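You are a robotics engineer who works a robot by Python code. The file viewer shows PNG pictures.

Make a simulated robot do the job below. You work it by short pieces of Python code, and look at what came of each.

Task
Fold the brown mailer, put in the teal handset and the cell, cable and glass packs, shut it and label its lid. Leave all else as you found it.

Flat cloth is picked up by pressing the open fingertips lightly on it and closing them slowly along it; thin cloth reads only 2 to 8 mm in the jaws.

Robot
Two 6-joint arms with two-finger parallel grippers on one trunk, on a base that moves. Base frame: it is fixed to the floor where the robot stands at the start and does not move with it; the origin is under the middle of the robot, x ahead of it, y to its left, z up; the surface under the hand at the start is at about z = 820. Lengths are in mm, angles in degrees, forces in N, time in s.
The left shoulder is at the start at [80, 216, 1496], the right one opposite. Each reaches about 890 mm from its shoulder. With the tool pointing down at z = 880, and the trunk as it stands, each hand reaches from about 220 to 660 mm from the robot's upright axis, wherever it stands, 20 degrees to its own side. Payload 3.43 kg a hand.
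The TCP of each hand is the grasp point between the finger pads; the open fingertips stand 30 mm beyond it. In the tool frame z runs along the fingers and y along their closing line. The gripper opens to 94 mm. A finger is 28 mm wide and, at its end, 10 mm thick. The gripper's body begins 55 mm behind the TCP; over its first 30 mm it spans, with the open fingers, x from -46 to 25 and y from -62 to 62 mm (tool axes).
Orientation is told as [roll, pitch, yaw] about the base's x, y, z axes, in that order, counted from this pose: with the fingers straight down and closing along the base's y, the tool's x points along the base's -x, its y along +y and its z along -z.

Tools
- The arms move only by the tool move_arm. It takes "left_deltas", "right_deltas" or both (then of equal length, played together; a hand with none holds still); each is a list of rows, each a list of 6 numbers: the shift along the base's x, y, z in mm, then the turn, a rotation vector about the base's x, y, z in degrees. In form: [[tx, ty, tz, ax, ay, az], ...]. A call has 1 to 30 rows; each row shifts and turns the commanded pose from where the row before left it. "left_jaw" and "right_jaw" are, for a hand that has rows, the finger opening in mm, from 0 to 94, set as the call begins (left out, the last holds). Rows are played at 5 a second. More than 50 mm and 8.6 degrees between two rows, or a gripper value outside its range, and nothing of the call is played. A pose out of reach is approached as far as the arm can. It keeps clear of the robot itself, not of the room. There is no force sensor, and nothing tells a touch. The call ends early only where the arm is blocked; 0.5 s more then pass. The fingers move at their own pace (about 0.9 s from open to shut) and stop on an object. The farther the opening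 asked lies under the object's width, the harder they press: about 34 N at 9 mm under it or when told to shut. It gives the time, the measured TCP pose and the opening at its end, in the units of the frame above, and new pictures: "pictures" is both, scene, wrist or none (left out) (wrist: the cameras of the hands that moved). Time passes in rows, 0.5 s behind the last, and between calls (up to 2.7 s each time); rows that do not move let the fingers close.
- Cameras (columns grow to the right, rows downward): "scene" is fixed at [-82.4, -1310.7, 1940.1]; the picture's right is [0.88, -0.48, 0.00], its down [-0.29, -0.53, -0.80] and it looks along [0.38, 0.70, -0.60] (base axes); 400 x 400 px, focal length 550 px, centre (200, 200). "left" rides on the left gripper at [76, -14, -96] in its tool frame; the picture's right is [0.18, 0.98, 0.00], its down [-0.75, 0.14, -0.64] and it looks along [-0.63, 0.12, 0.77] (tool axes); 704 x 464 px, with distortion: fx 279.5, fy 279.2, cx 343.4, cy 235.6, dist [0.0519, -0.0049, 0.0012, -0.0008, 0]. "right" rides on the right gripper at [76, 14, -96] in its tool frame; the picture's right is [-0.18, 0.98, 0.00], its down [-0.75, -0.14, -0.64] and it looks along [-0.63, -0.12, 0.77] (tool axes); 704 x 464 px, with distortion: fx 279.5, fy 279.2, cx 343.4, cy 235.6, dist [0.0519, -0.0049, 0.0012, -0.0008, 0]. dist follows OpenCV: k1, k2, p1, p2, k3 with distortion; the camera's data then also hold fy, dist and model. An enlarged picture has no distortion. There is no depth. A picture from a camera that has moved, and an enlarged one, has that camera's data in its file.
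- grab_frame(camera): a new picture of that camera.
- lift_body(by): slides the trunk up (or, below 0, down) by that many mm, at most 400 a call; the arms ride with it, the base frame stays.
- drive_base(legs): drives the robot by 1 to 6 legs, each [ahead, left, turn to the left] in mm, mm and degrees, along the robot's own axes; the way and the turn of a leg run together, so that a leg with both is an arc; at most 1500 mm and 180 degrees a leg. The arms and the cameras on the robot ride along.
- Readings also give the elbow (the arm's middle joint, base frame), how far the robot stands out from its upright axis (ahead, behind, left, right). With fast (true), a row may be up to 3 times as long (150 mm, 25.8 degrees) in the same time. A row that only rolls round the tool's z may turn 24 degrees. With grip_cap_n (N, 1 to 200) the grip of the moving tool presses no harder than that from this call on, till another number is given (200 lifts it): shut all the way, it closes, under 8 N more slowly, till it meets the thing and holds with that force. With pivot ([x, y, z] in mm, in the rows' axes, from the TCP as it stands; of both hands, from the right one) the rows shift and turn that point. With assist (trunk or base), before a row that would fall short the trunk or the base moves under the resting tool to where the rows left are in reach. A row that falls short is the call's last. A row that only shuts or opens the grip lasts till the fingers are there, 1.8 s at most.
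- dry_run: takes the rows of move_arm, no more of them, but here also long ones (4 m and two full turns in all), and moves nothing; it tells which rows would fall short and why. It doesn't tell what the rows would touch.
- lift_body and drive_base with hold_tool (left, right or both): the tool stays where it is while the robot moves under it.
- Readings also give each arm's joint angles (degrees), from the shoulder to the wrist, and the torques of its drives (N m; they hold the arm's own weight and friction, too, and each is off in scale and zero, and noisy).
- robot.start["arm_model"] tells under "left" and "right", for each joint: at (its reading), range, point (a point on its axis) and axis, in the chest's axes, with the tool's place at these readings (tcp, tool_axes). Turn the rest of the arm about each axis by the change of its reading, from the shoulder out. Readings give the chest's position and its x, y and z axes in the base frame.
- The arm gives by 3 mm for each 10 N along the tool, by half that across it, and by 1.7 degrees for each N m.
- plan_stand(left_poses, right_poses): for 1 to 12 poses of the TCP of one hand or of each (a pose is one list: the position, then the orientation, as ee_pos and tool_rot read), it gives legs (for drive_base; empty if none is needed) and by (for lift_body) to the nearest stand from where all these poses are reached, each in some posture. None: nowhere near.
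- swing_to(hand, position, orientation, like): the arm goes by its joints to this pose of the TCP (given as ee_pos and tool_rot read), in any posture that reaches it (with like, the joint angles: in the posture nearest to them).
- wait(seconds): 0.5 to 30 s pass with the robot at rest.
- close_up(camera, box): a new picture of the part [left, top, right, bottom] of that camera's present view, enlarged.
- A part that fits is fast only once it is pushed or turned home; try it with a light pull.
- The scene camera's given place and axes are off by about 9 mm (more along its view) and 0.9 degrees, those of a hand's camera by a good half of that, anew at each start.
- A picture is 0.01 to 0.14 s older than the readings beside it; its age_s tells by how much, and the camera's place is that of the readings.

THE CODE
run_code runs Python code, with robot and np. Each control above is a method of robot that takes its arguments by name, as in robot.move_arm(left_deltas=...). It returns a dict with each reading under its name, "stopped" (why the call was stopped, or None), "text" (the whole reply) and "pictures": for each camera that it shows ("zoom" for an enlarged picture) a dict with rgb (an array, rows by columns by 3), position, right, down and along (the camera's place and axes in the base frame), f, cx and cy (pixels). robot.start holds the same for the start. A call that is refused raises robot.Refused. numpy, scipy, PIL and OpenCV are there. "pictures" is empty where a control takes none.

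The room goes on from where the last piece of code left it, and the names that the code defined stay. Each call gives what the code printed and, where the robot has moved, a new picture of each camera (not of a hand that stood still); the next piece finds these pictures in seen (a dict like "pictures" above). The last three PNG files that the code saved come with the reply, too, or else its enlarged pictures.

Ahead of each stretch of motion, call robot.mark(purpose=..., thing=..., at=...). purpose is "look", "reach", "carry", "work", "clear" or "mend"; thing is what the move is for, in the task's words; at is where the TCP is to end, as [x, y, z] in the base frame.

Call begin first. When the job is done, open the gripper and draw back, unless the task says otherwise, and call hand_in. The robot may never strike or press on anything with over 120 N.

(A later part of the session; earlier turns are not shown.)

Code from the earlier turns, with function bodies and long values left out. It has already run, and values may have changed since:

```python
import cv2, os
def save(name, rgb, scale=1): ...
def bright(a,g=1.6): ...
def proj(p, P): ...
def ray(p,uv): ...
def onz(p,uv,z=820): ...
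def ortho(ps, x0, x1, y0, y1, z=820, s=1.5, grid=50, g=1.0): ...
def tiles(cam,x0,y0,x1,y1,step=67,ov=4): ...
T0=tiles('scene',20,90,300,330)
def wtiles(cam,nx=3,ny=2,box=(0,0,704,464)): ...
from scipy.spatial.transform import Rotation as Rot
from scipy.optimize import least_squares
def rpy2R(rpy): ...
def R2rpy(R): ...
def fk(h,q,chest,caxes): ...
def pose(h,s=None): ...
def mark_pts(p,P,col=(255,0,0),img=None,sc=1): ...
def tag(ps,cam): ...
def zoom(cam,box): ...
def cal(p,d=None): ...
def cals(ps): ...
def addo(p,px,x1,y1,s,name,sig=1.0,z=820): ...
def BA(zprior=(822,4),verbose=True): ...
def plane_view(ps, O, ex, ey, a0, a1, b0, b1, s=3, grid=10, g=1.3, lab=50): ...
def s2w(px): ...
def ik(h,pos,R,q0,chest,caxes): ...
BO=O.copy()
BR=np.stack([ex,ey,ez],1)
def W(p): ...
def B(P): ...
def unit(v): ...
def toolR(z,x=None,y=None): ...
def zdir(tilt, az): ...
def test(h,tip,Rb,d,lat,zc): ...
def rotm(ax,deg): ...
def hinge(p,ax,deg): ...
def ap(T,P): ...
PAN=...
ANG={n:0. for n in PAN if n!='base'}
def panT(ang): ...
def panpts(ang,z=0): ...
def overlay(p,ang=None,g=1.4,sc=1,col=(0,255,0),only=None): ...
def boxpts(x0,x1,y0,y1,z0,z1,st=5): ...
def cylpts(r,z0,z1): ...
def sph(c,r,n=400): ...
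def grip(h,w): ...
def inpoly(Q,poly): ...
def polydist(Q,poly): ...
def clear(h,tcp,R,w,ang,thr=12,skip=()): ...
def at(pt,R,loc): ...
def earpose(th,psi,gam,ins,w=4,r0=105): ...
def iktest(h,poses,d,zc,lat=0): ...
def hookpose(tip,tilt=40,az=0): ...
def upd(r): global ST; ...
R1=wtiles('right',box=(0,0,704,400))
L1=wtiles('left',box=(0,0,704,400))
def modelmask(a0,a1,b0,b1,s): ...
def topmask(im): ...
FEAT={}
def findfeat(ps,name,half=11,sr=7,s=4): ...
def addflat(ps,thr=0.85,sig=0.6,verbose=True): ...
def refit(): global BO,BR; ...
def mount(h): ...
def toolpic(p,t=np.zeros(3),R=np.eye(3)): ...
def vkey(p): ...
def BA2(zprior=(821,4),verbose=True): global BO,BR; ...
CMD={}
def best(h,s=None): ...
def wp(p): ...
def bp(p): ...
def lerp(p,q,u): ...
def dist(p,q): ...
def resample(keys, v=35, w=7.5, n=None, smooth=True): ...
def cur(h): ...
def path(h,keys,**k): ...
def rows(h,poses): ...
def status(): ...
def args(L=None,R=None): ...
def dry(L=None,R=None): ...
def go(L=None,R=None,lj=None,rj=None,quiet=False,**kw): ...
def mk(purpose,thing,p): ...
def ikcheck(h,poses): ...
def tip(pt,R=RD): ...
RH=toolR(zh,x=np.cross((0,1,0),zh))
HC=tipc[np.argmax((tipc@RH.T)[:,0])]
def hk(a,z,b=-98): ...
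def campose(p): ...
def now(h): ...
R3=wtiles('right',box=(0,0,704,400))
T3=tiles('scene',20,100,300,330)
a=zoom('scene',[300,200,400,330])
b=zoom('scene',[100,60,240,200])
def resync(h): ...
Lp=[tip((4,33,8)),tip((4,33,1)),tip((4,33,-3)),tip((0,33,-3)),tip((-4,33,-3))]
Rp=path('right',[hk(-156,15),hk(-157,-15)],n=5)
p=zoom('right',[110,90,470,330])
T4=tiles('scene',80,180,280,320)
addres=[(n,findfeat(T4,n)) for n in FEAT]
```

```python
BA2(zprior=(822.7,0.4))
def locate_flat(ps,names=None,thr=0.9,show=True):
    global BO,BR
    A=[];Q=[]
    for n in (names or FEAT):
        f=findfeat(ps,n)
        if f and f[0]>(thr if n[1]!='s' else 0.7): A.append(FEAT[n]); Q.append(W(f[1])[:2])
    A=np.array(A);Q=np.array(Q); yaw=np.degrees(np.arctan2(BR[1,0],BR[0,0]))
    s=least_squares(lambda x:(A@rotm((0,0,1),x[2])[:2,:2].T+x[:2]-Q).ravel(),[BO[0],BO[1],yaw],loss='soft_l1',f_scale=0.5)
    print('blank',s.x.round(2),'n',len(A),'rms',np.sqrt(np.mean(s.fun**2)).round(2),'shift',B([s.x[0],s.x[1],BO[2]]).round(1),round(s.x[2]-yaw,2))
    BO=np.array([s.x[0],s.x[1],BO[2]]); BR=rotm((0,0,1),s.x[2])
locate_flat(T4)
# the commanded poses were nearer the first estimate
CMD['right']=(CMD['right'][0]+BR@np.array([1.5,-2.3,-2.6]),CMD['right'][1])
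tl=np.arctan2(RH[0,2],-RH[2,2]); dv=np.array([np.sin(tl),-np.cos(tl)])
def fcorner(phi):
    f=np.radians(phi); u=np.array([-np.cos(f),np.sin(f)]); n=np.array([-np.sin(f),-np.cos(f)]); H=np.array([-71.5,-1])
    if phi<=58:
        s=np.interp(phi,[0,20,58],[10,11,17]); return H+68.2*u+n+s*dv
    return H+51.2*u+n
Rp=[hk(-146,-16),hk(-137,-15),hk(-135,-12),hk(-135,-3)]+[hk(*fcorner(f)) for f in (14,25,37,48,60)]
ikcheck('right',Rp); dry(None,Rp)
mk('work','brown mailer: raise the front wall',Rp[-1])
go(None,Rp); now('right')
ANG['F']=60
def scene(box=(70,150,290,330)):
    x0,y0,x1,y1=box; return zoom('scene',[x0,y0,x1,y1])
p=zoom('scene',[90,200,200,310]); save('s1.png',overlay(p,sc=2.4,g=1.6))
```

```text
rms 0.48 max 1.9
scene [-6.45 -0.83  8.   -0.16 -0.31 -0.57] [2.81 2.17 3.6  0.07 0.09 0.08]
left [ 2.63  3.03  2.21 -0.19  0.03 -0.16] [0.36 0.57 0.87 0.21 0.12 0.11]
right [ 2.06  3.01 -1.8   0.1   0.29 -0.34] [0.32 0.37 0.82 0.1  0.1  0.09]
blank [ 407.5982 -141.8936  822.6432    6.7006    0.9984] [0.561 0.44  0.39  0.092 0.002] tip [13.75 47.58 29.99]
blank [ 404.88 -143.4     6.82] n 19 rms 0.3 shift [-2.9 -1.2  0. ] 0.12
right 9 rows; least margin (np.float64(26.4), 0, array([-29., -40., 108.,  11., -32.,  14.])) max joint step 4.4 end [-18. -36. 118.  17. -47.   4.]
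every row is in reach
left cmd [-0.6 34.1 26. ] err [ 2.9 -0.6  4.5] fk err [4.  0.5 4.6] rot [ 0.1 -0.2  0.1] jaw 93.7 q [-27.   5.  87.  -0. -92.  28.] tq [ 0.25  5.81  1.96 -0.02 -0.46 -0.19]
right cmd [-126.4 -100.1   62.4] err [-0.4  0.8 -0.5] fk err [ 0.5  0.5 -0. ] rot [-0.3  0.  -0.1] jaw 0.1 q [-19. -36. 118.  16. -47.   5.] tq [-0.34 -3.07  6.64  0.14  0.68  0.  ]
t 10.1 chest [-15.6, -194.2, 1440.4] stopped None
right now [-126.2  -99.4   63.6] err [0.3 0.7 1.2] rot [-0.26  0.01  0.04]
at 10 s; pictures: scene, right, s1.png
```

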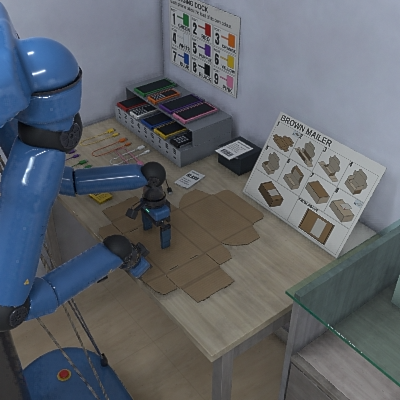

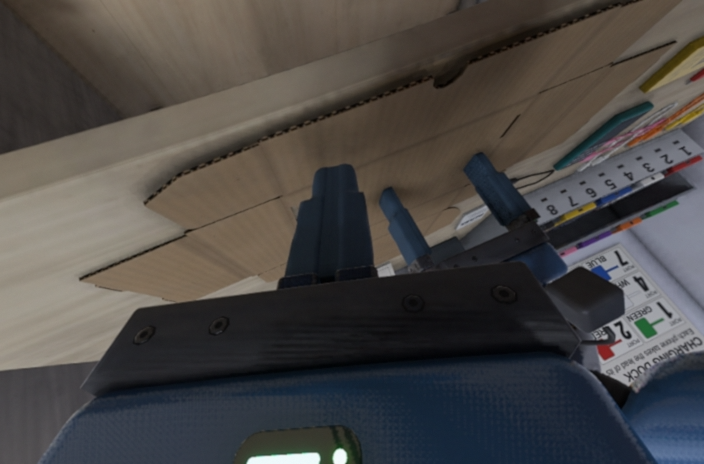

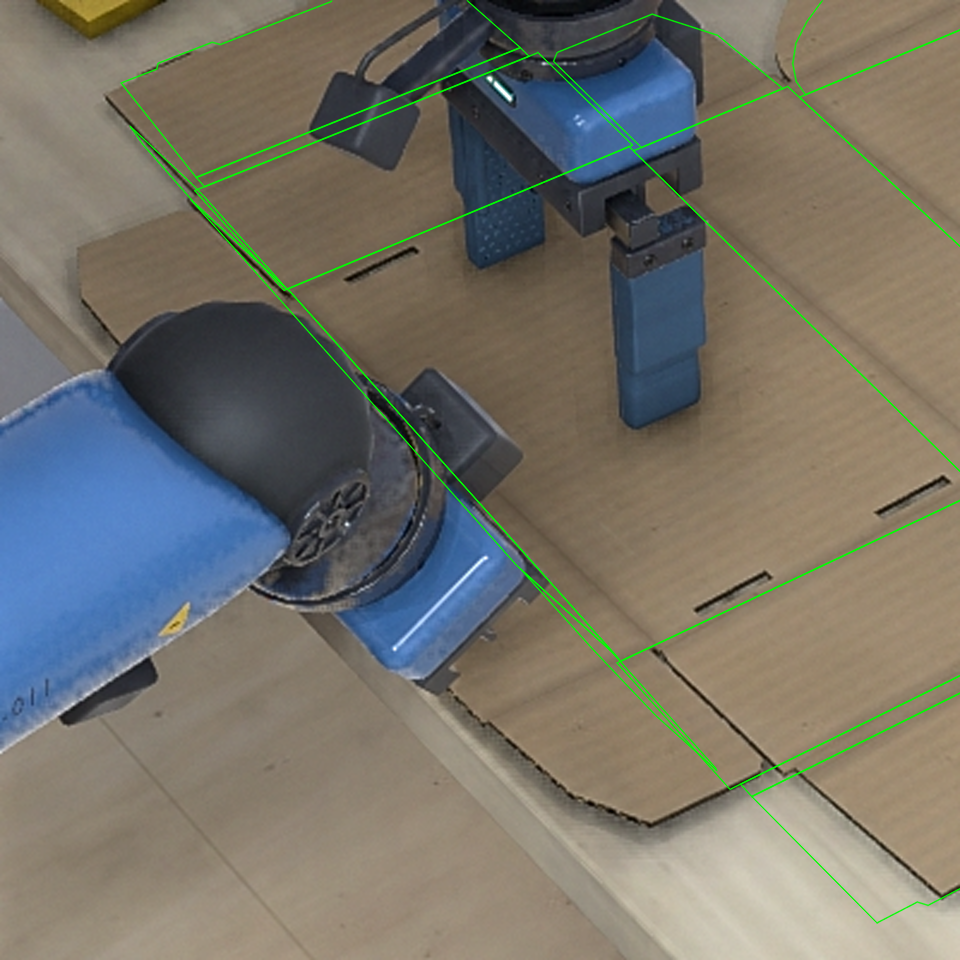

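```python
ANG['F']=0
T5=tiles('scene',80,180,280,320)
BO=BO+BR@np.array([4,0,0]); BR=rotm((0,0,1),2.5)@BR
nm=[n for n in FEAT if not n.startswith('Te2')]
locate_flat(T5,nm); locate_flat(T5,nm)
print([(n,round(f[0],2),(f[1][:2]-FEAT[n]).round(1).tolist()) for n,f in [(n,findfeat(T5,n)) for n in FEAT] if f])
save('s1.png',plane_view(T5,BO,BR[:,0],BR[:,1],-180,360,-280,280,s=2,g=1.5,grid=10))
p=zoom('right',[110,0,600,330]); save('s2.png',overlay(p,sc=2,g=1.6))
print(cur('right')[0],cur('left')[0])
```

```text
blank [ 411.01 -142.32   10.25] n 17 rms 0.36 shift [2.2 0.2 0. ] 0.93
blank [ 411.02 -142.3    10.28] n 17 rms 0.38 shift [0. 0. 0.] 0.03
[('Ti1L', 1.0, [-0.2, -0.2]), ('Ti2L', 0.99, [0.5, 0.0]), ('Te1L', 0.66, [-7.0, 2.2]), ('Te2L', 0.99, [2.5, 4.0]), ('Tf1L', 1.0, [-0.5, -0.5]), ('TlL', 0.99, [-0.8, -0.2]), ('Ts2L', 0.9, [0.0, 0.0]), ('To2L', 0.99, [0.2, 0.2]), ('TtL', 0.99, [-0.5, -0.5]), ('Ti1R', 1.0, [0.2, 0.8]), ('Ti2R', 0.99, [1.0, 0.5]), ('Te1R', 1.0, [0.0, 0.2]), ('Te2R', 0.99, [3.5, 2.8]), ('Tf1R', 1.0, [-0.2, 0.5]), ('TlR', 0.97, [-0.5, -0.5]), ('Ts1R', 0.77, [0.0, 0.0]), ('Ts2R', 0.78, [0.2, 0.0]), ('To1R', 0.97, [0.0, -0.2]), ('To2R', 0.96, [0.2, 0.0]), ('TtR', 0.98, [-0.5, 0.2])]
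[-138.4709605   -92.29341872   62.36878411] [-4.78468024 34.10766641 25.95918106]
at 10 s; pictures: s1.png, s2.png
```

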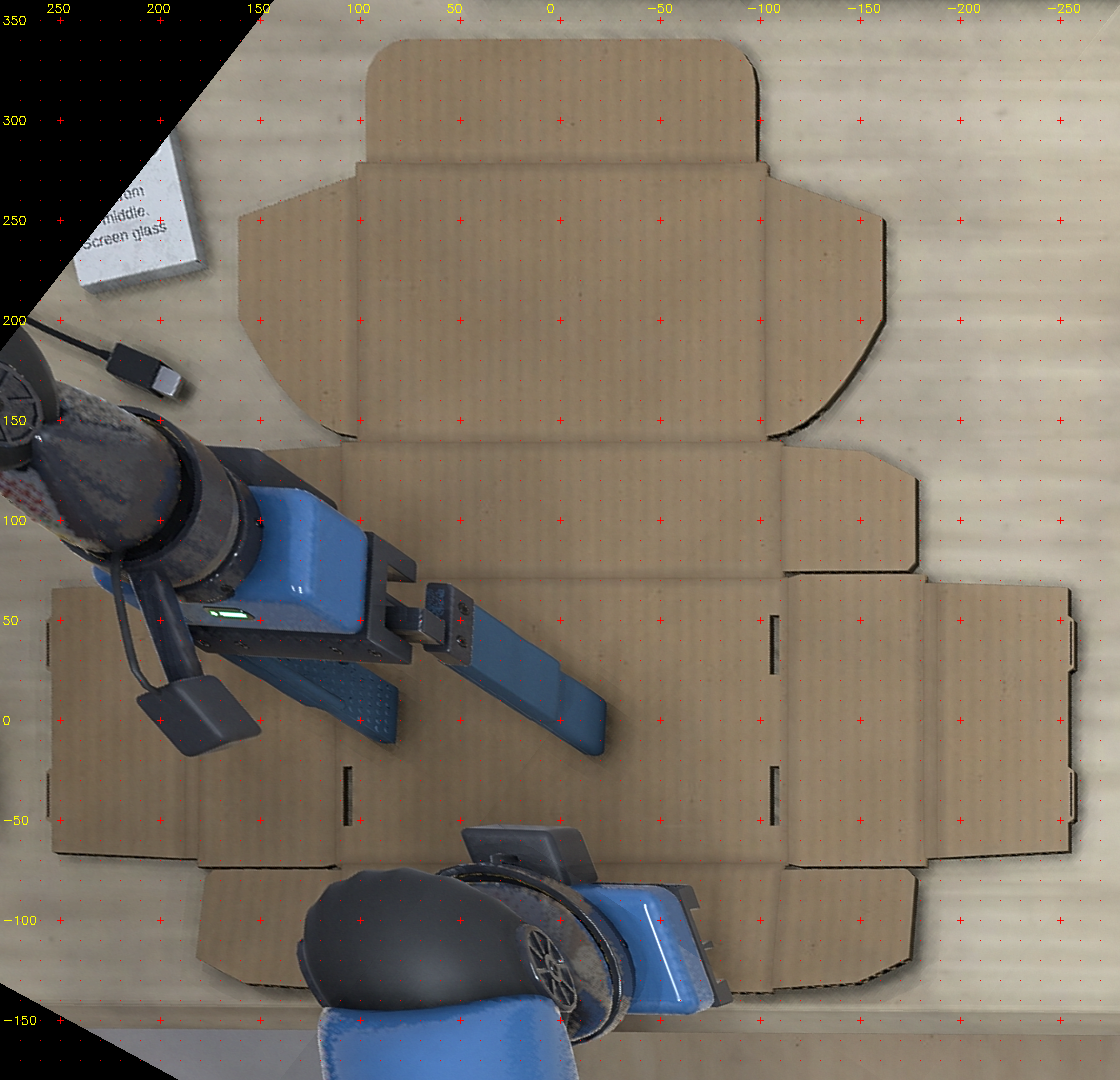

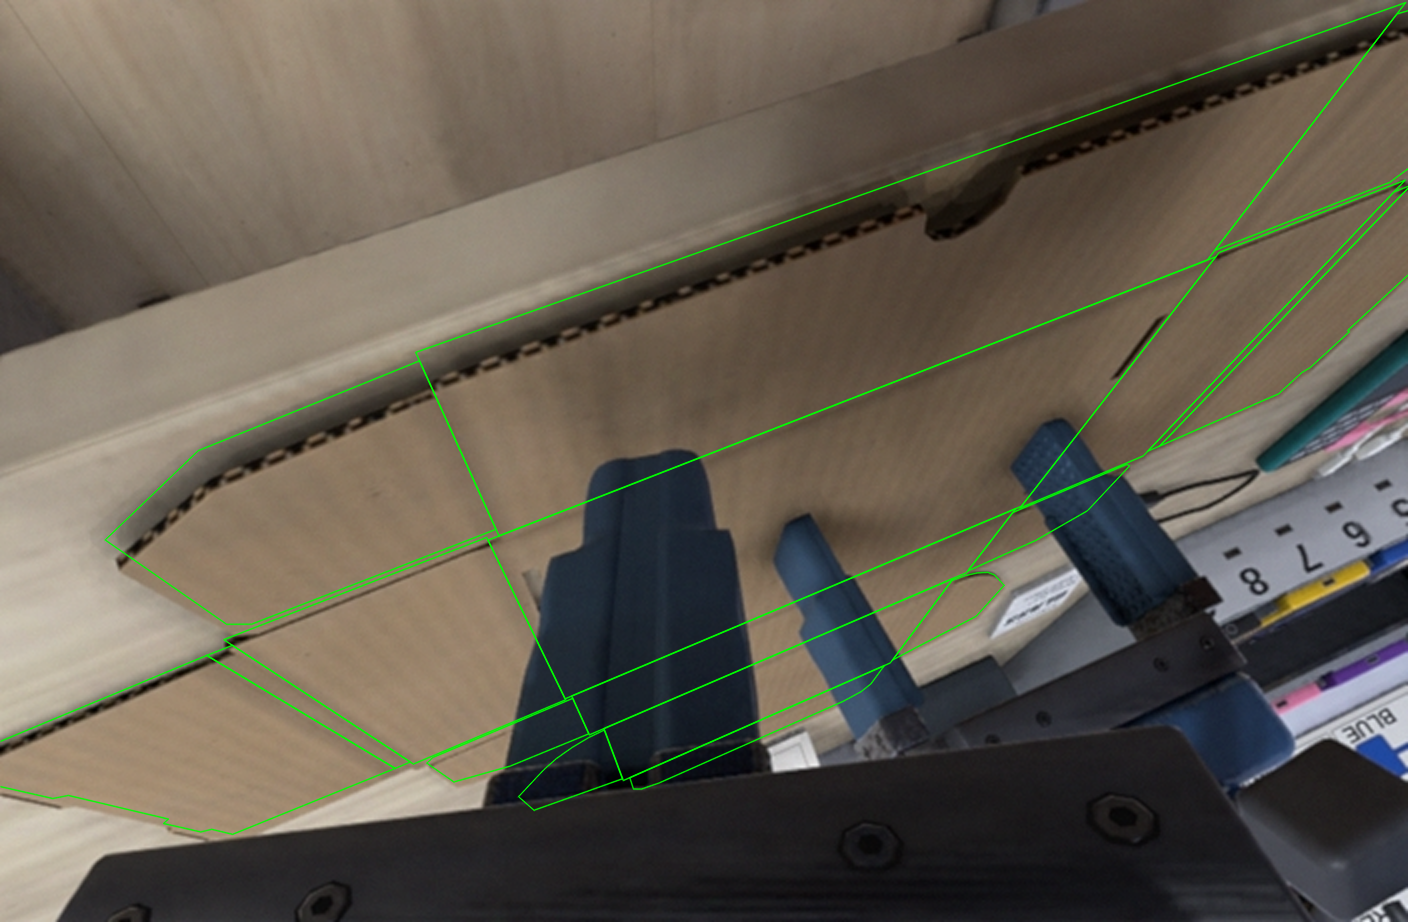

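```python
im=plane_view(T5,BO+np.array([0,0,-2.0]),BR[:,0],BR[:,1],-170,-125,-290,260,s=3,g=1.8,grid=10)
save('s1.png',im)
prof=lambda b0,b1: im[:,int((260-b1)*3):int((260-b0)*3)].astype(float).mean((1,2))
for b0,b1 in((-280,-220),(-215,-185),(190,250)):
    p=prof(b0,b1); print(b0,[(round(-125-i/3,1),int(p[i])) for i in range(45,80,3)])
```

```text
-280 [(-140.0, 202), (-141.0, 205), (-142.0, 212), (-143.0, 210), (-144.0, 197), (-145.0, 185), (-146.0, 165), (-147.0, 171), (-148.0, 172), (-149.0, 172), (-150.0, 165), (-151.0, 165)]
-215 [(-140.0, 193), (-141.0, 198), (-142.0, 201), (-143.0, 200), (-144.0, 182), (-145.0, 164), (-146.0, 161), (-147.0, 162), (-148.0, 163), (-149.0, 165), (-150.0, 156), (-151.0, 160)]
190 [(-140.0, 142), (-141.0, 131), (-142.0, 126), (-143.0, 123), (-144.0, 125), (-145.0, 125), (-146.0, 128), (-147.0, 131), (-148.0, 130), (-149.0, 127), (-150.0, 120), (-151.0, 115)]
at 10 s; pictures: s1.png
```

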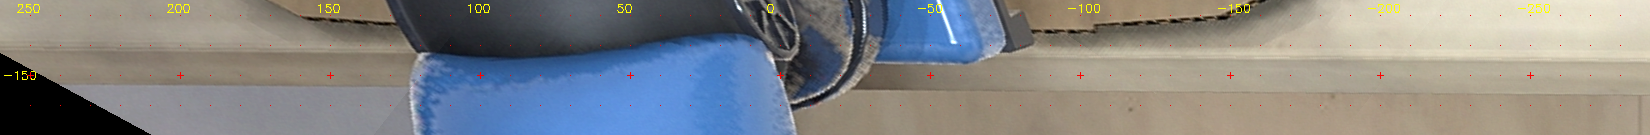

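```python
RHw=CMD['right'][1].copy()
RH=BR.T@BR@RH   # same lean, now in the blank's present frame
def hk(a,z,b=-92): return at((a,b,z),RH,HC),RH
Rp=path('right',[hk(-135,40),hk(-148,22),hk(-148,-18)],n=5)+[hk(-147.5,-24)]
l0=cur('left')
def sh(p,d): return (p[0]+np.array(d,float),p[1])
Lp=[l0]*3+[sh(l0,(0,0,-2)),sh(l0,(0,0,-4)),sh(l0,(-3,-3,-4)),sh(l0,(-10,-11,-4)),sh(l0,(-17,-19,-4)),sh(l0,(-22,-24,-4)),sh(l0,(-23,-25,-4))]
dry(Lp,Rp)
mk('mend','brown mailer: draw the front wall over the fingertips',Rp[-1])
go(Lp,Rp); now('left'); now('right')
T5=tiles('scene',80,180,280,320)
BO=BO+BR@np.array([-21,-24,0])
locate_flat(T5,nm); locate_flat(T5,nm)
save('s1.png',plane_view(T5,BO,BR[:,0],BR[:,1],-180,360,-280,280,s=2,g=1.5,grid=10))
print(cur('right')[0]+cur('right')[1]@HC,cur('left')[0])
```

```text
every row is in reach
left cmd [-27.8   9.1  22. ] err [7.6 2.8 8.7] fk err [7.3 3.2 8.4] rot [-0.  -0.6 -0.1] jaw 93.7 q [-32.   5.  88.  -0. -92.  32.] tq [-3.04  2.24 -1.06  1.98 -0.1   0.  ]
right cmd [-176.   -94.1   -4.5] err [ 1.  -0.8 -2.2] fk err [ 1.8  0.2 -1.2] rot [-0.2  0.1 -0. ] jaw 0.1 q [-18. -37. 106.  25. -36.  -8.] tq [-0.73 -2.89  6.5   0.13  0.46  0.  ]
t 13.1 chest [-16.0, -192.9, 1439.9] stopped None
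left now [-22.2  13.4  31.8] err [5.5 4.3 9.8] rot [-0.08 -0.56 -0.26]
right now [-175.1  -93.2   -4.1] err [0.9 0.9 0.4] rot [-0.18  0.12  0.08]
Traceback (most recent call last):
  File "code30", line 14, in <module>
    locate_flat(T5,nm); locate_flat(T5,nm)
    ~~~~~~~~~~~^^^^^^^
  File "code27", line 10, in locate_flat
    s=least_squares(lambda x:(A@rotm((0,0,1),x[2])[:2,:2].T+x[:2]-Q).ravel(),[BO[0],BO[1],yaw],loss='soft_l1',f_scale=0.5)
  File "code27", line 10, in <lambda>
    s=least_squares(lambda x:(A@rotm((0,0,1),x[2])[:2,:2].T+x[:2]-Q).ravel(),[BO[0],BO[1],yaw],loss='soft_l1',f_scale=0.5)
                              ~^~~~~~~~~~~~~~~~~~~~~~~~~~~~
ValueError: matmul: Input operand 1 has a mismatch in its core dimension 0, with gufunc signature (n?,k),(k,m?)->(n?,m?) (size 2 is different from 0)
at 13 s; pictures: scene, right, left, 216_zoom.png, 217_zoom.png, 218_zoom.png
```

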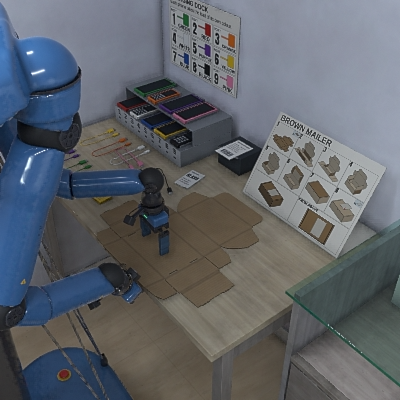

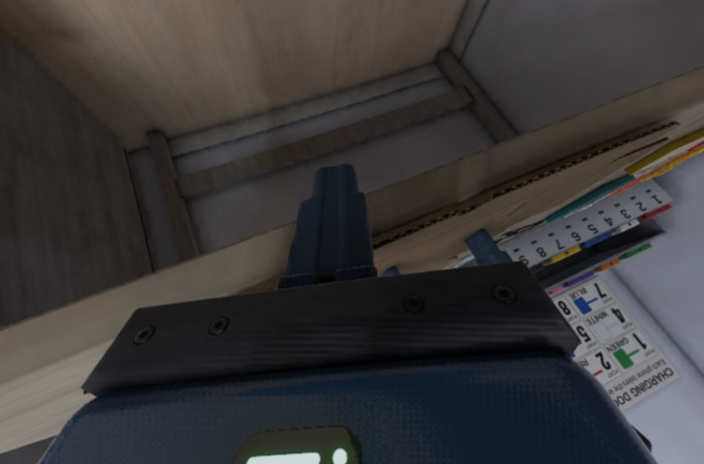

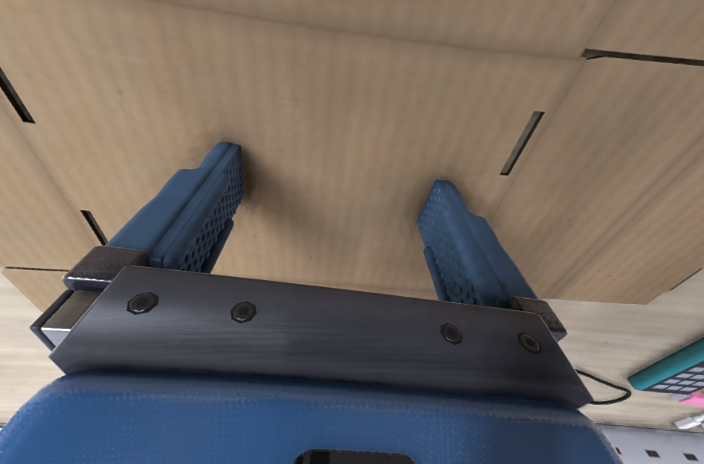

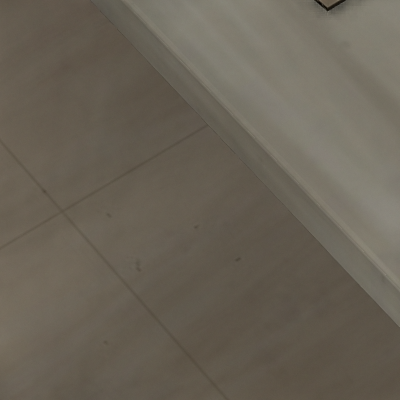

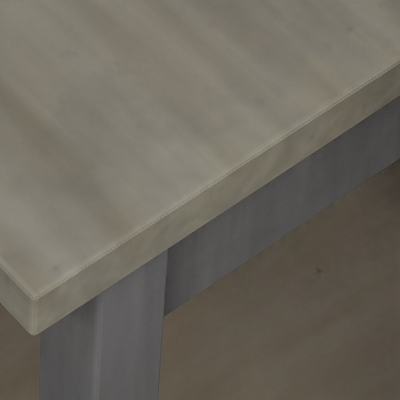

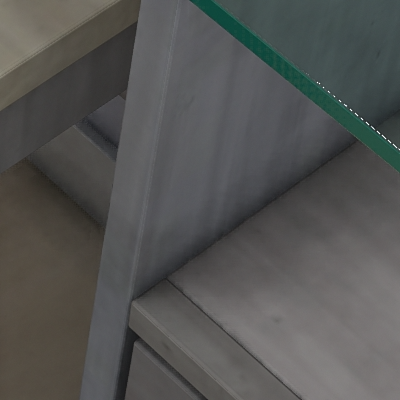

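```python
BO=BO+BR@np.array([9,10,0])
save('s1.png',plane_view(T5,BO,BR[:,0],BR[:,1],-180,360,-280,280,s=2,g=1.5,grid=10))
print([(n,round(f[0],2),(f[1][:2]-FEAT[n]).round(1).tolist()) for n,f in [(n,findfeat(T5,n,sr=12)) for n in FEAT] if f])
```

```text
[('Ti1L', 1.0, [-4.8, 1.5]), ('Ti2L', 0.99, [-4.0, 0.0]), ('Te2L', 0.95, [-0.5, 4.2]), ('Tf1L', 1.0, [-3.8, 3.8]), ('TlL', 0.99, [-3.2, 4.2]), ('To2L', 0.99, [-3.2, 0.5]), ('TtL', 0.99, [-2.8, 4.8]), ('Ti1R', 1.0, [1.5, 2.8]), ('Ti2R', 0.99, [2.2, 1.2]), ('Te1R', 1.0, [0.5, 3.0]), ('Te2R', 0.99, [4.0, 3.0]), ('Tf1R', 1.0, [0.0, 4.8]), ('TlR', 0.98, [-0.8, 4.2]), ('Ts1R', 0.8, [-0.2, 2.0]), ('Ts2R', 0.77, [0.0, 1.2]), ('To1R', 0.97, [0.5, 2.2]), ('To2R', 0.96, [1.0, 0.5]), ('TtR', 0.99, [-1.0, 5.2])]
at 13 s; pictures: s1.png
```

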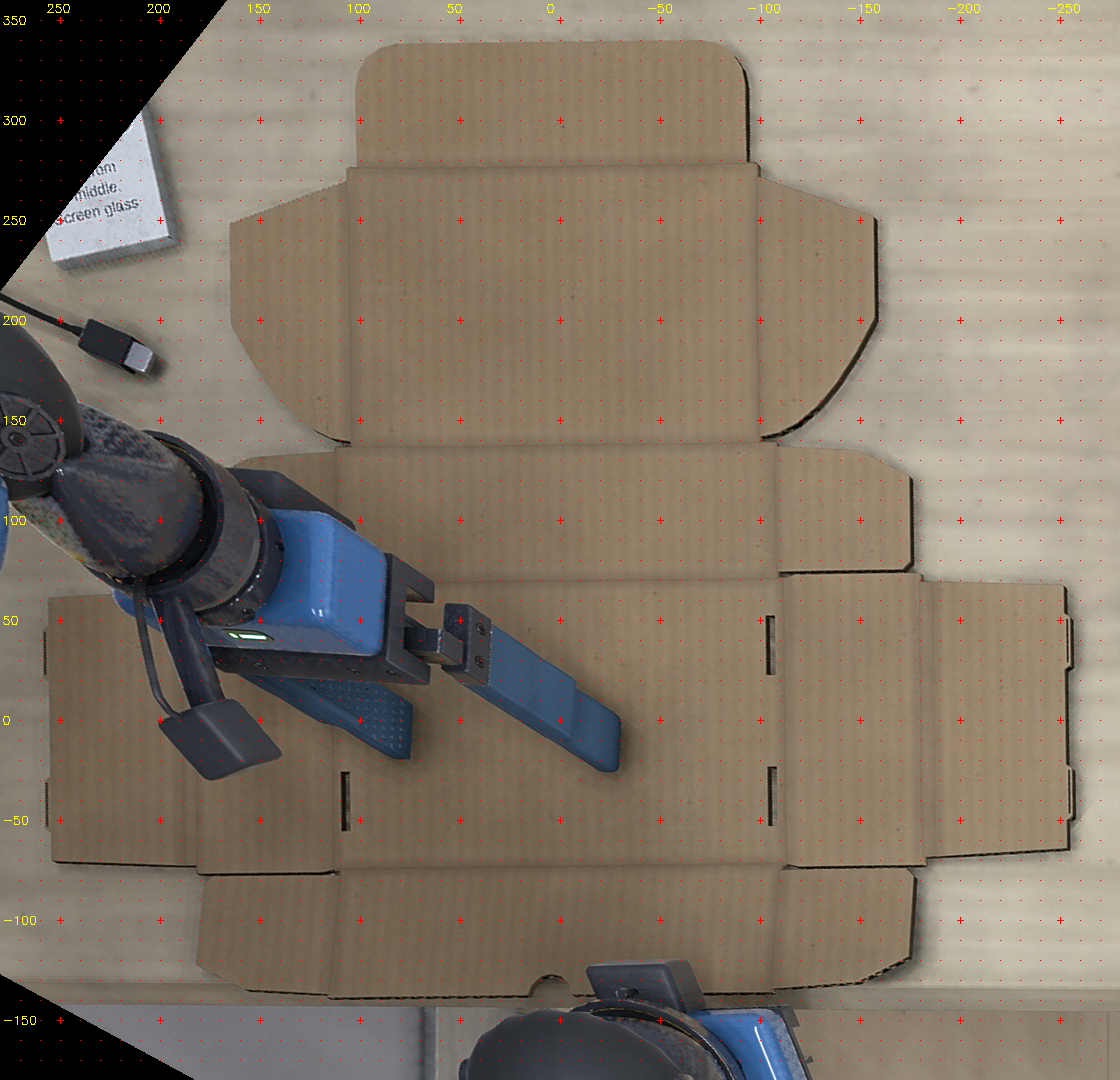

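```python
locate_flat(T5,nm); locate_flat(T5,nm)
l0=cur('left')
Lp=[sh(l0,(-6,1,0)),sh(l0,(-13,2,0)),sh(l0,(-14,2,0))]
mk('mend','brown mailer: draw the front wall over the fingertips',Lp[-1])
go(Lp,None); now('left')
T5=tiles('scene',80,180,280,320)
BO=BO+BR@np.array([-9,0,0])
locate_flat(T5,nm); locate_flat(T5,nm)
save('s1.png',plane_view(T5,BO,BR[:,0],BR[:,1],-180,100,-280,280,s=2,g=1.5,grid=10))
print(cur('right')[0]+cur('right')[1]@HC,cur('left')[0])
```

```text
blank [ 399.97 -157.11   10.93] n 17 rms 0.37 shift [-1.5  1.4  0. ] 0.65
blank [ 400.   -157.12   10.95] n 17 rms 0.35 shift [ 0. -0.  0.] 0.02
left cmd [-28.   23.9  22. ] err [7.3 0.1 8.2] fk err [6.8 0.2 8.4] rot [-0.  -0.6 -0.1] jaw 93.7 q [-33.   3.  90.  -0. -92.  33.] tq [-0.87  0.72 -0.48  0.66 -0.79 -0.04]
right cmd [-163.4  -79.6   -4.5] err [ 1.2 -0.4 -0.5] fk err [ 1.5 -0.3 -1.1] rot [-0.2  0.  -0.1] jaw 0.1 q [-18. -37. 106.  24. -36.  -8.] tq [-0.16 -3.46  6.21  0.14  0.56 -0.04]
t 14.0 chest [-15.9, -194.3, 1439.7] stopped None
left now [-22.4  24.7  30.3] err [5.6 0.8 8.4] rot [-0.12 -0.59 -0.26]
blank [ 389.98 -160.01   11.13] n 16 rms 0.37 shift [-1.4 -0.9  0. ] 0.17
blank [ 390.02 -160.     11.14] n 17 rms 0.35 shift [ 0. -0.  0.] 0.01
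[-124.83756375  -76.46095416  -24.        ] [-17.61013015  24.88276049  21.95918106]
at 14 s; pictures: scene, left, s1.png
```

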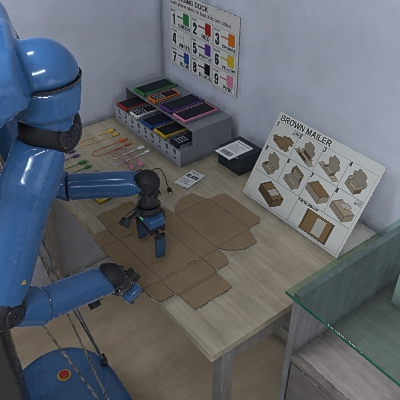

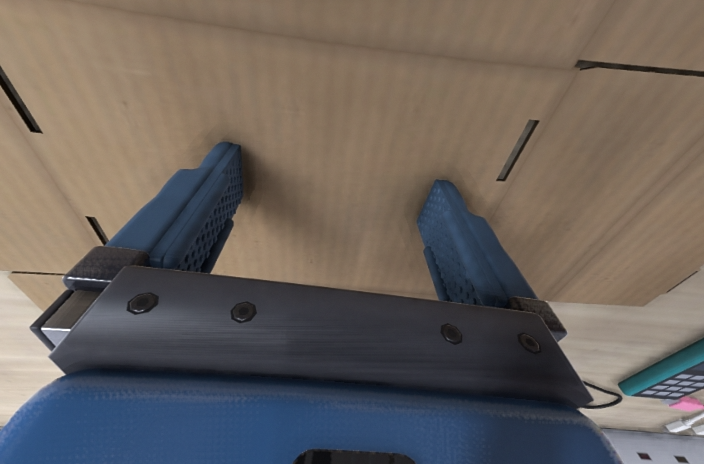

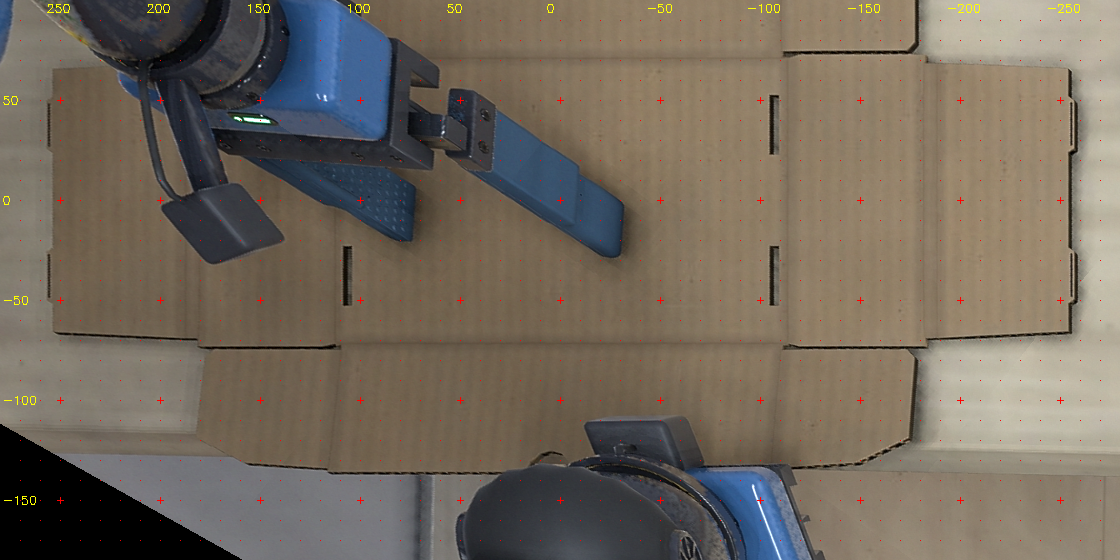

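```python
RH=cur('right')[1]; tl=np.arctan2(RH[0,2],-RH[2,2]); dv=np.array([np.sin(tl),-np.cos(tl)])
RH=toolR(RH[:,2],x=np.cross((0,1,0),RH[:,2]))
def hk(a,z,b=-76): return at((a,b,z),RH,HC),RH
def fcorner(phi):
    f=np.radians(phi); u=np.array([-np.cos(f),np.sin(f)]); n=np.array([-np.sin(f),-np.cos(f)]); H=np.array([-71.5,-1])
    if phi<=58: return H+68.2*u+n+np.interp(phi,[20,40,58],[22,22,20])*dv
    return H+np.interp(phi,[58,90],[48.2,51])*u+n
Rp=[hk(-124.8,-12),hk(-124.8,0)]+[hk(*fcorner(f)) for f in (31,43,55)]
dry(None,Rp+[hk(*fcorner(f)) for f in (70,85,100,115,125)])
mk('work','brown mailer: raise the front wall',Rp[-1])
go(None,Rp); now('right')
ANG['F']=55
p=zoom('scene',[90,200,200,310]); save('s1.png',overlay(p,sc=2.4,g=1.6))
```

```text
every row is in reach
left cmd [-17.6  24.9  22. ] err [7.3 0.1 8.1] fk err [6.2 0.3 7.9] rot [-0.  -0.6 -0.1] jaw 93.7 q [-33.   3.  90.  -0. -92.  33.] tq [-0.74  0.74 -1.06  0.45 -1.14  0.01]
right cmd [-129.3  -77.9   56.4] err [-0.1 -1.5  2.7] fk err [ 0.5 -0.6  1.8] rot [-0.   0.2 -0.1] jaw 0.1 q [-16. -38. 118.  21. -48.  -5.] tq [ 0.76 -0.71  8.59  0.32  1.41 -0.09]
t 15.4 chest [-15.9, -194.4, 1439.8] stopped None
right now [-129.7  -76.8   59.4] err [-0.5  1.1  3. ] rot [-0.14  0.16  0.03]
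at 15 s; pictures: scene, right, s1.png
```

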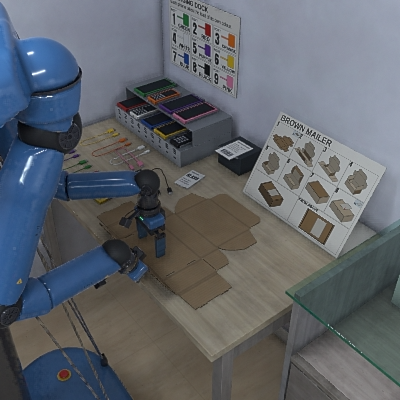

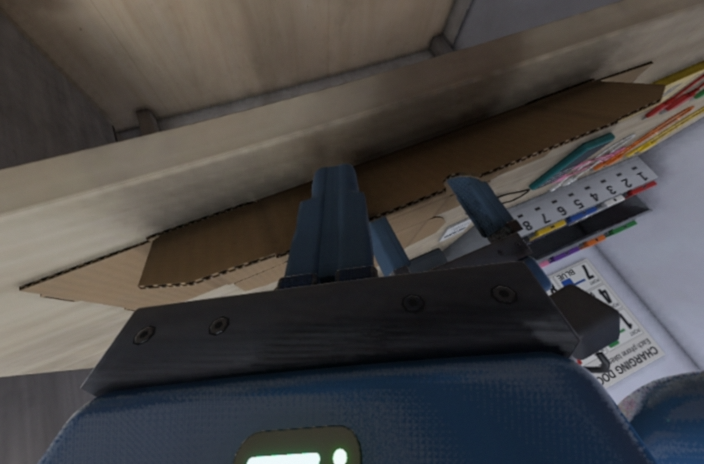

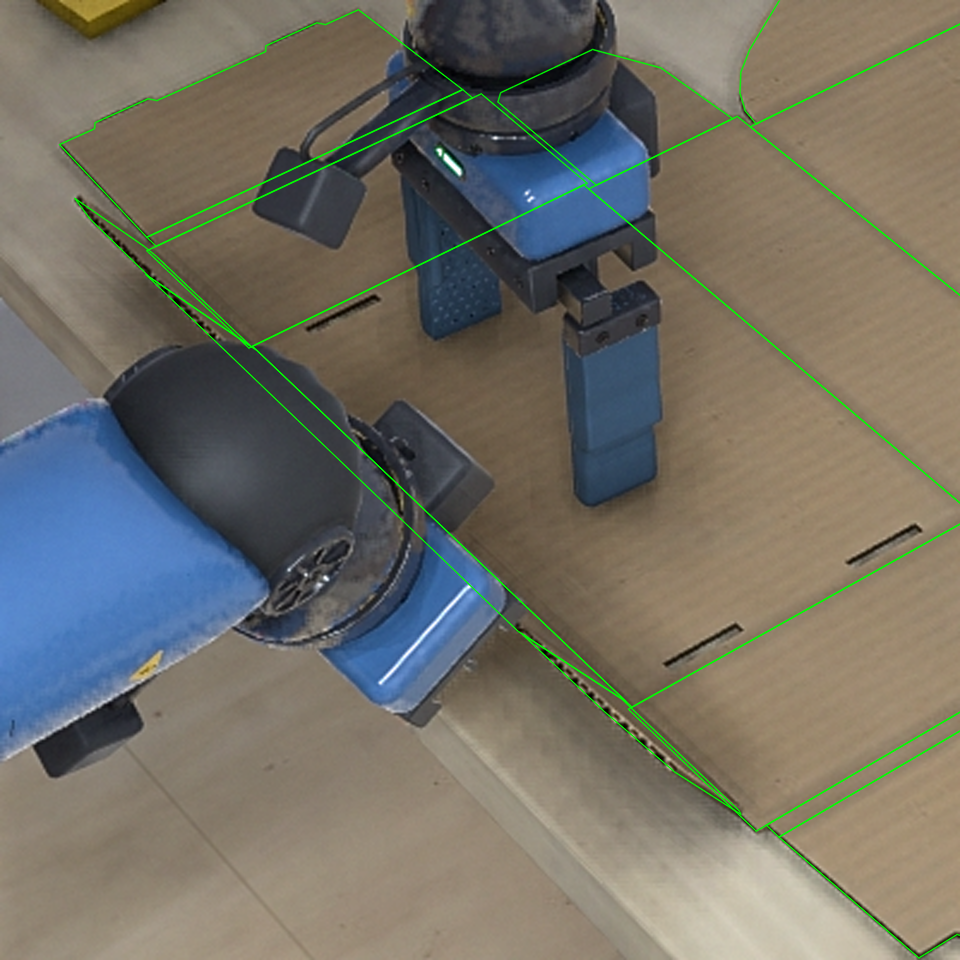

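```python
Rp=[hk(*fcorner(f)) for f in (70,86,102,114,120,120)]
mk('work','brown mailer: raise the front wall',Rp[-1])
go(None,Rp); now('right')
ANG['F']=120
p=zoom('scene',[90,200,200,310]); save('s1.png',overlay(p,sc=2.4,g=1.6))
```

```text
left cmd [-17.6  24.9  22. ] err [7.3 0.1 8.1] fk err [6.7 0.6 8. ] rot [-0.  -0.6 -0.1] jaw 93.7 q [-33.   3.  90.  -0. -92.  33.] tq [-0.63  0.26 -0.44  0.77 -1.16 -0.08]
right cmd [-75.4 -77.9  63.1] err [-1.2 -0.9  2.8] fk err [-1.3 -0.5  2.2] rot [-0.1  0.3 -0.1] jaw 0.1 q [-12. -30. 116.  22. -54.  -6.] tq [-0.67  2.62  7.71  0.74  1.33 -0.13]
t 16.6 chest [-16.3, -194.4, 1439.8] stopped None
right now [-77.6 -78.2  65.9] err [-2.1 -0.3  2.8] rot [-0.29  0.21 -0.01]
at 17 s; pictures: scene, right, s1.png
```

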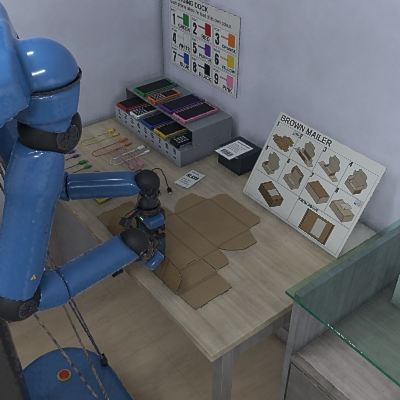

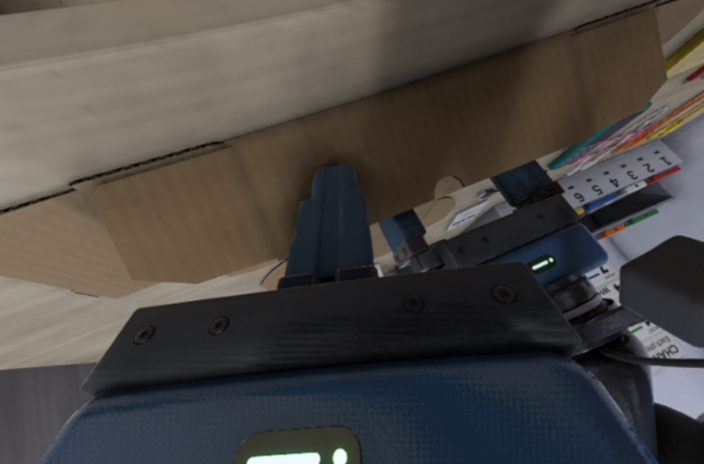

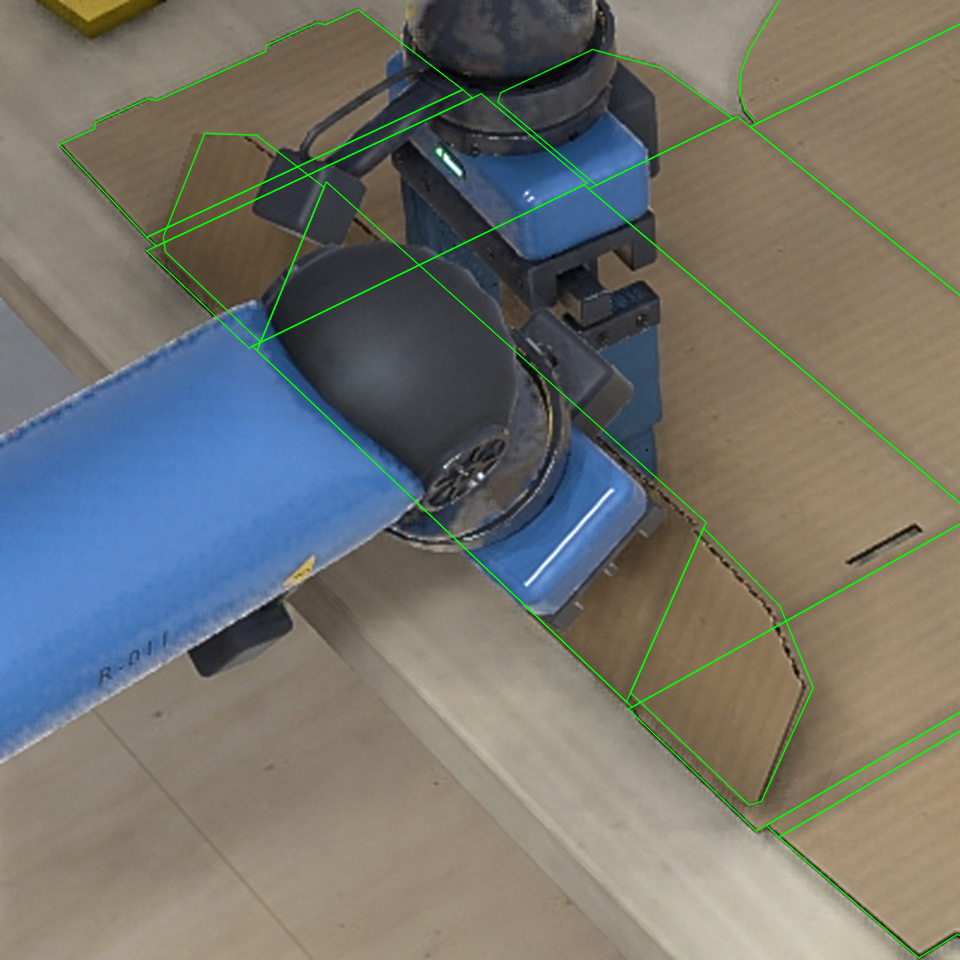

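```python
def samp(n,step=2.5):
    poly=np.array(PAN[n][3],float); P=[];D=[]
    for i in range(len(poly)-1):   # the closing edge is the hinge
        L=np.linalg.norm(poly[i+1]-poly[i]); k=max(1,int(L/step))
        for j in range(k): P.append(poly[i]+(poly[i+1]-poly[i])*(j+.5)/k); D.append((poly[i+1]-poly[i])/L)
    return np.array(P),np.array(D)
def ridge(p):
    if 'gr' not in p:
        g=np.log(cv2.GaussianBlur(p['rgb'].astype(np.float32),(0,0),1.0)+8)
        p['gr']=(cv2.Sobel(g,cv2.CV_32F,1,0)/8,cv2.Sobel(g,cv2.CV_32F,0,1)/8)
    return p['gr']
def score(ps,ang,panels):
    T=panT(ang); tot=0
    for p in ps:
        q=cal(p); gx,gy=ridge(p); h,w=gx.shape[:2]
        for n in panels:
            P,D=samp(n); best=np.zeros(len(P))
            for z in (0,-2):
                X=ap(T[n],np.c_[P,np.full(len(P),z)])@BR.T+BO; X2=ap(T[n],np.c_[P+D,np.full(len(P),z)])@BR.T+BO
                U=proj(q,X); t=proj(q,X2)-U; t/=np.linalg.norm(t,axis=1,keepdims=True)+1e-9
                m=(U[:,0]>1)&(U[:,0]<w-2)&(U[:,1]>1)&(U[:,1]<h-2)
                if not m.any(): continue
                u=U[m].astype(np.float32)
                a=cv2.remap(gx,u[:,:1],u[:,1:],cv2.INTER_LINEAR)[:,0]; b=cv2.remap(gy,u[:,:1],u[:,1:],cv2.INTER_LINEAR)[:,0]
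                v=np.abs(-a*t[m,1:2]+b*t[m,0:1]).mean(1)-0.5*np.abs(a*t[m,0:1]+b*t[m,1:2]).mean(1)
                best[m]+=np.clip(v,0,0.06)
            tot+=best.sum()
    return tot
def scan(ps,name,lo,hi,panels=None,step=1.,set_=True):
    A=np.arange(lo,hi+.01,step); s=np.array([score(ps,{**ANG,name:a},panels or [name]) for a in A])
    pk=[i for i in range(len(s)) if s[i]>=s[max(0,i-3):i+4].max()]; pk.sort(key=lambda i:-s[i])
    print(name,[(float(A[i]),round(float(s[i]),2)) for i in pk[:3]])
    if set_: ANG[name]=float(A[pk[0]])
def sview(c=(0,0,40),half=60):
    u=proj(cal(ps0),W(c))[0]; return zoom('scene',[int(u[0]-half),int(u[1]-half),int(u[0]+half),int(u[1]+half)])
ps0=robot.start['pictures']['scene']
scan([p],'F',100,130,['F','eFR','eFL'])
Rp=[hk(*fcorner(f)) for f in (105,88,74,70)]
mk('clear','brown mailer: front wall',Rp[-1])
go(None,Rp); now('right')
p=zoom('scene',[90,200,200,310]); pr=zoom('right',[0,0,704,400])
scan([p],'F',60,115,['F','eFR','eFL']); scan([pr],'F',60,115,['F','eFR','eFL'],set_=False)
save('s1.png',overlay(p,sc=2.4,g=1.6)); save('s2.png',overlay(pr,sc=2,g=1.6,only=['F','eFR','eFL','base']))
```

```text
F [(116.0, 14.62), (130.0, 8.45)]
left cmd [-17.6  24.9  22. ] err [7.2 0.1 8.1] fk err [6.3 0.2 7.9] rot [-0.  -0.6 -0.1] jaw 93.7 q [-33.   3.  90.  -0. -92.  33.] tq [-0.68  0.45 -0.61  0.51 -1.06 -0.01]
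right cmd [-117.9  -77.9   64.3] err [2.6 2.1 0. ] fk err [ 2.2  1.2 -0.4] rot [-0.1  0.  -0.2] jaw 0.1 q [-15. -36. 119.  21. -50.  -4.] tq [-0.37 -1.44  6.77  0.16  0.91 -0.01]
t 18.6 chest [-15.9, -194.4, 1439.8] stopped None
right now [-117.1  -76.5   64.5] err [0.7 1.4 0.1] rot [-0.12  0.06 -0.12]
F [(61.0, 19.09), (73.0, 18.74), (94.0, 9.41)]
F [(71.0, 19.0), (115.0, 10.87), (98.0, 10.07)]
at 19 s; pictures: scene, right, s1.png, s2.png
```

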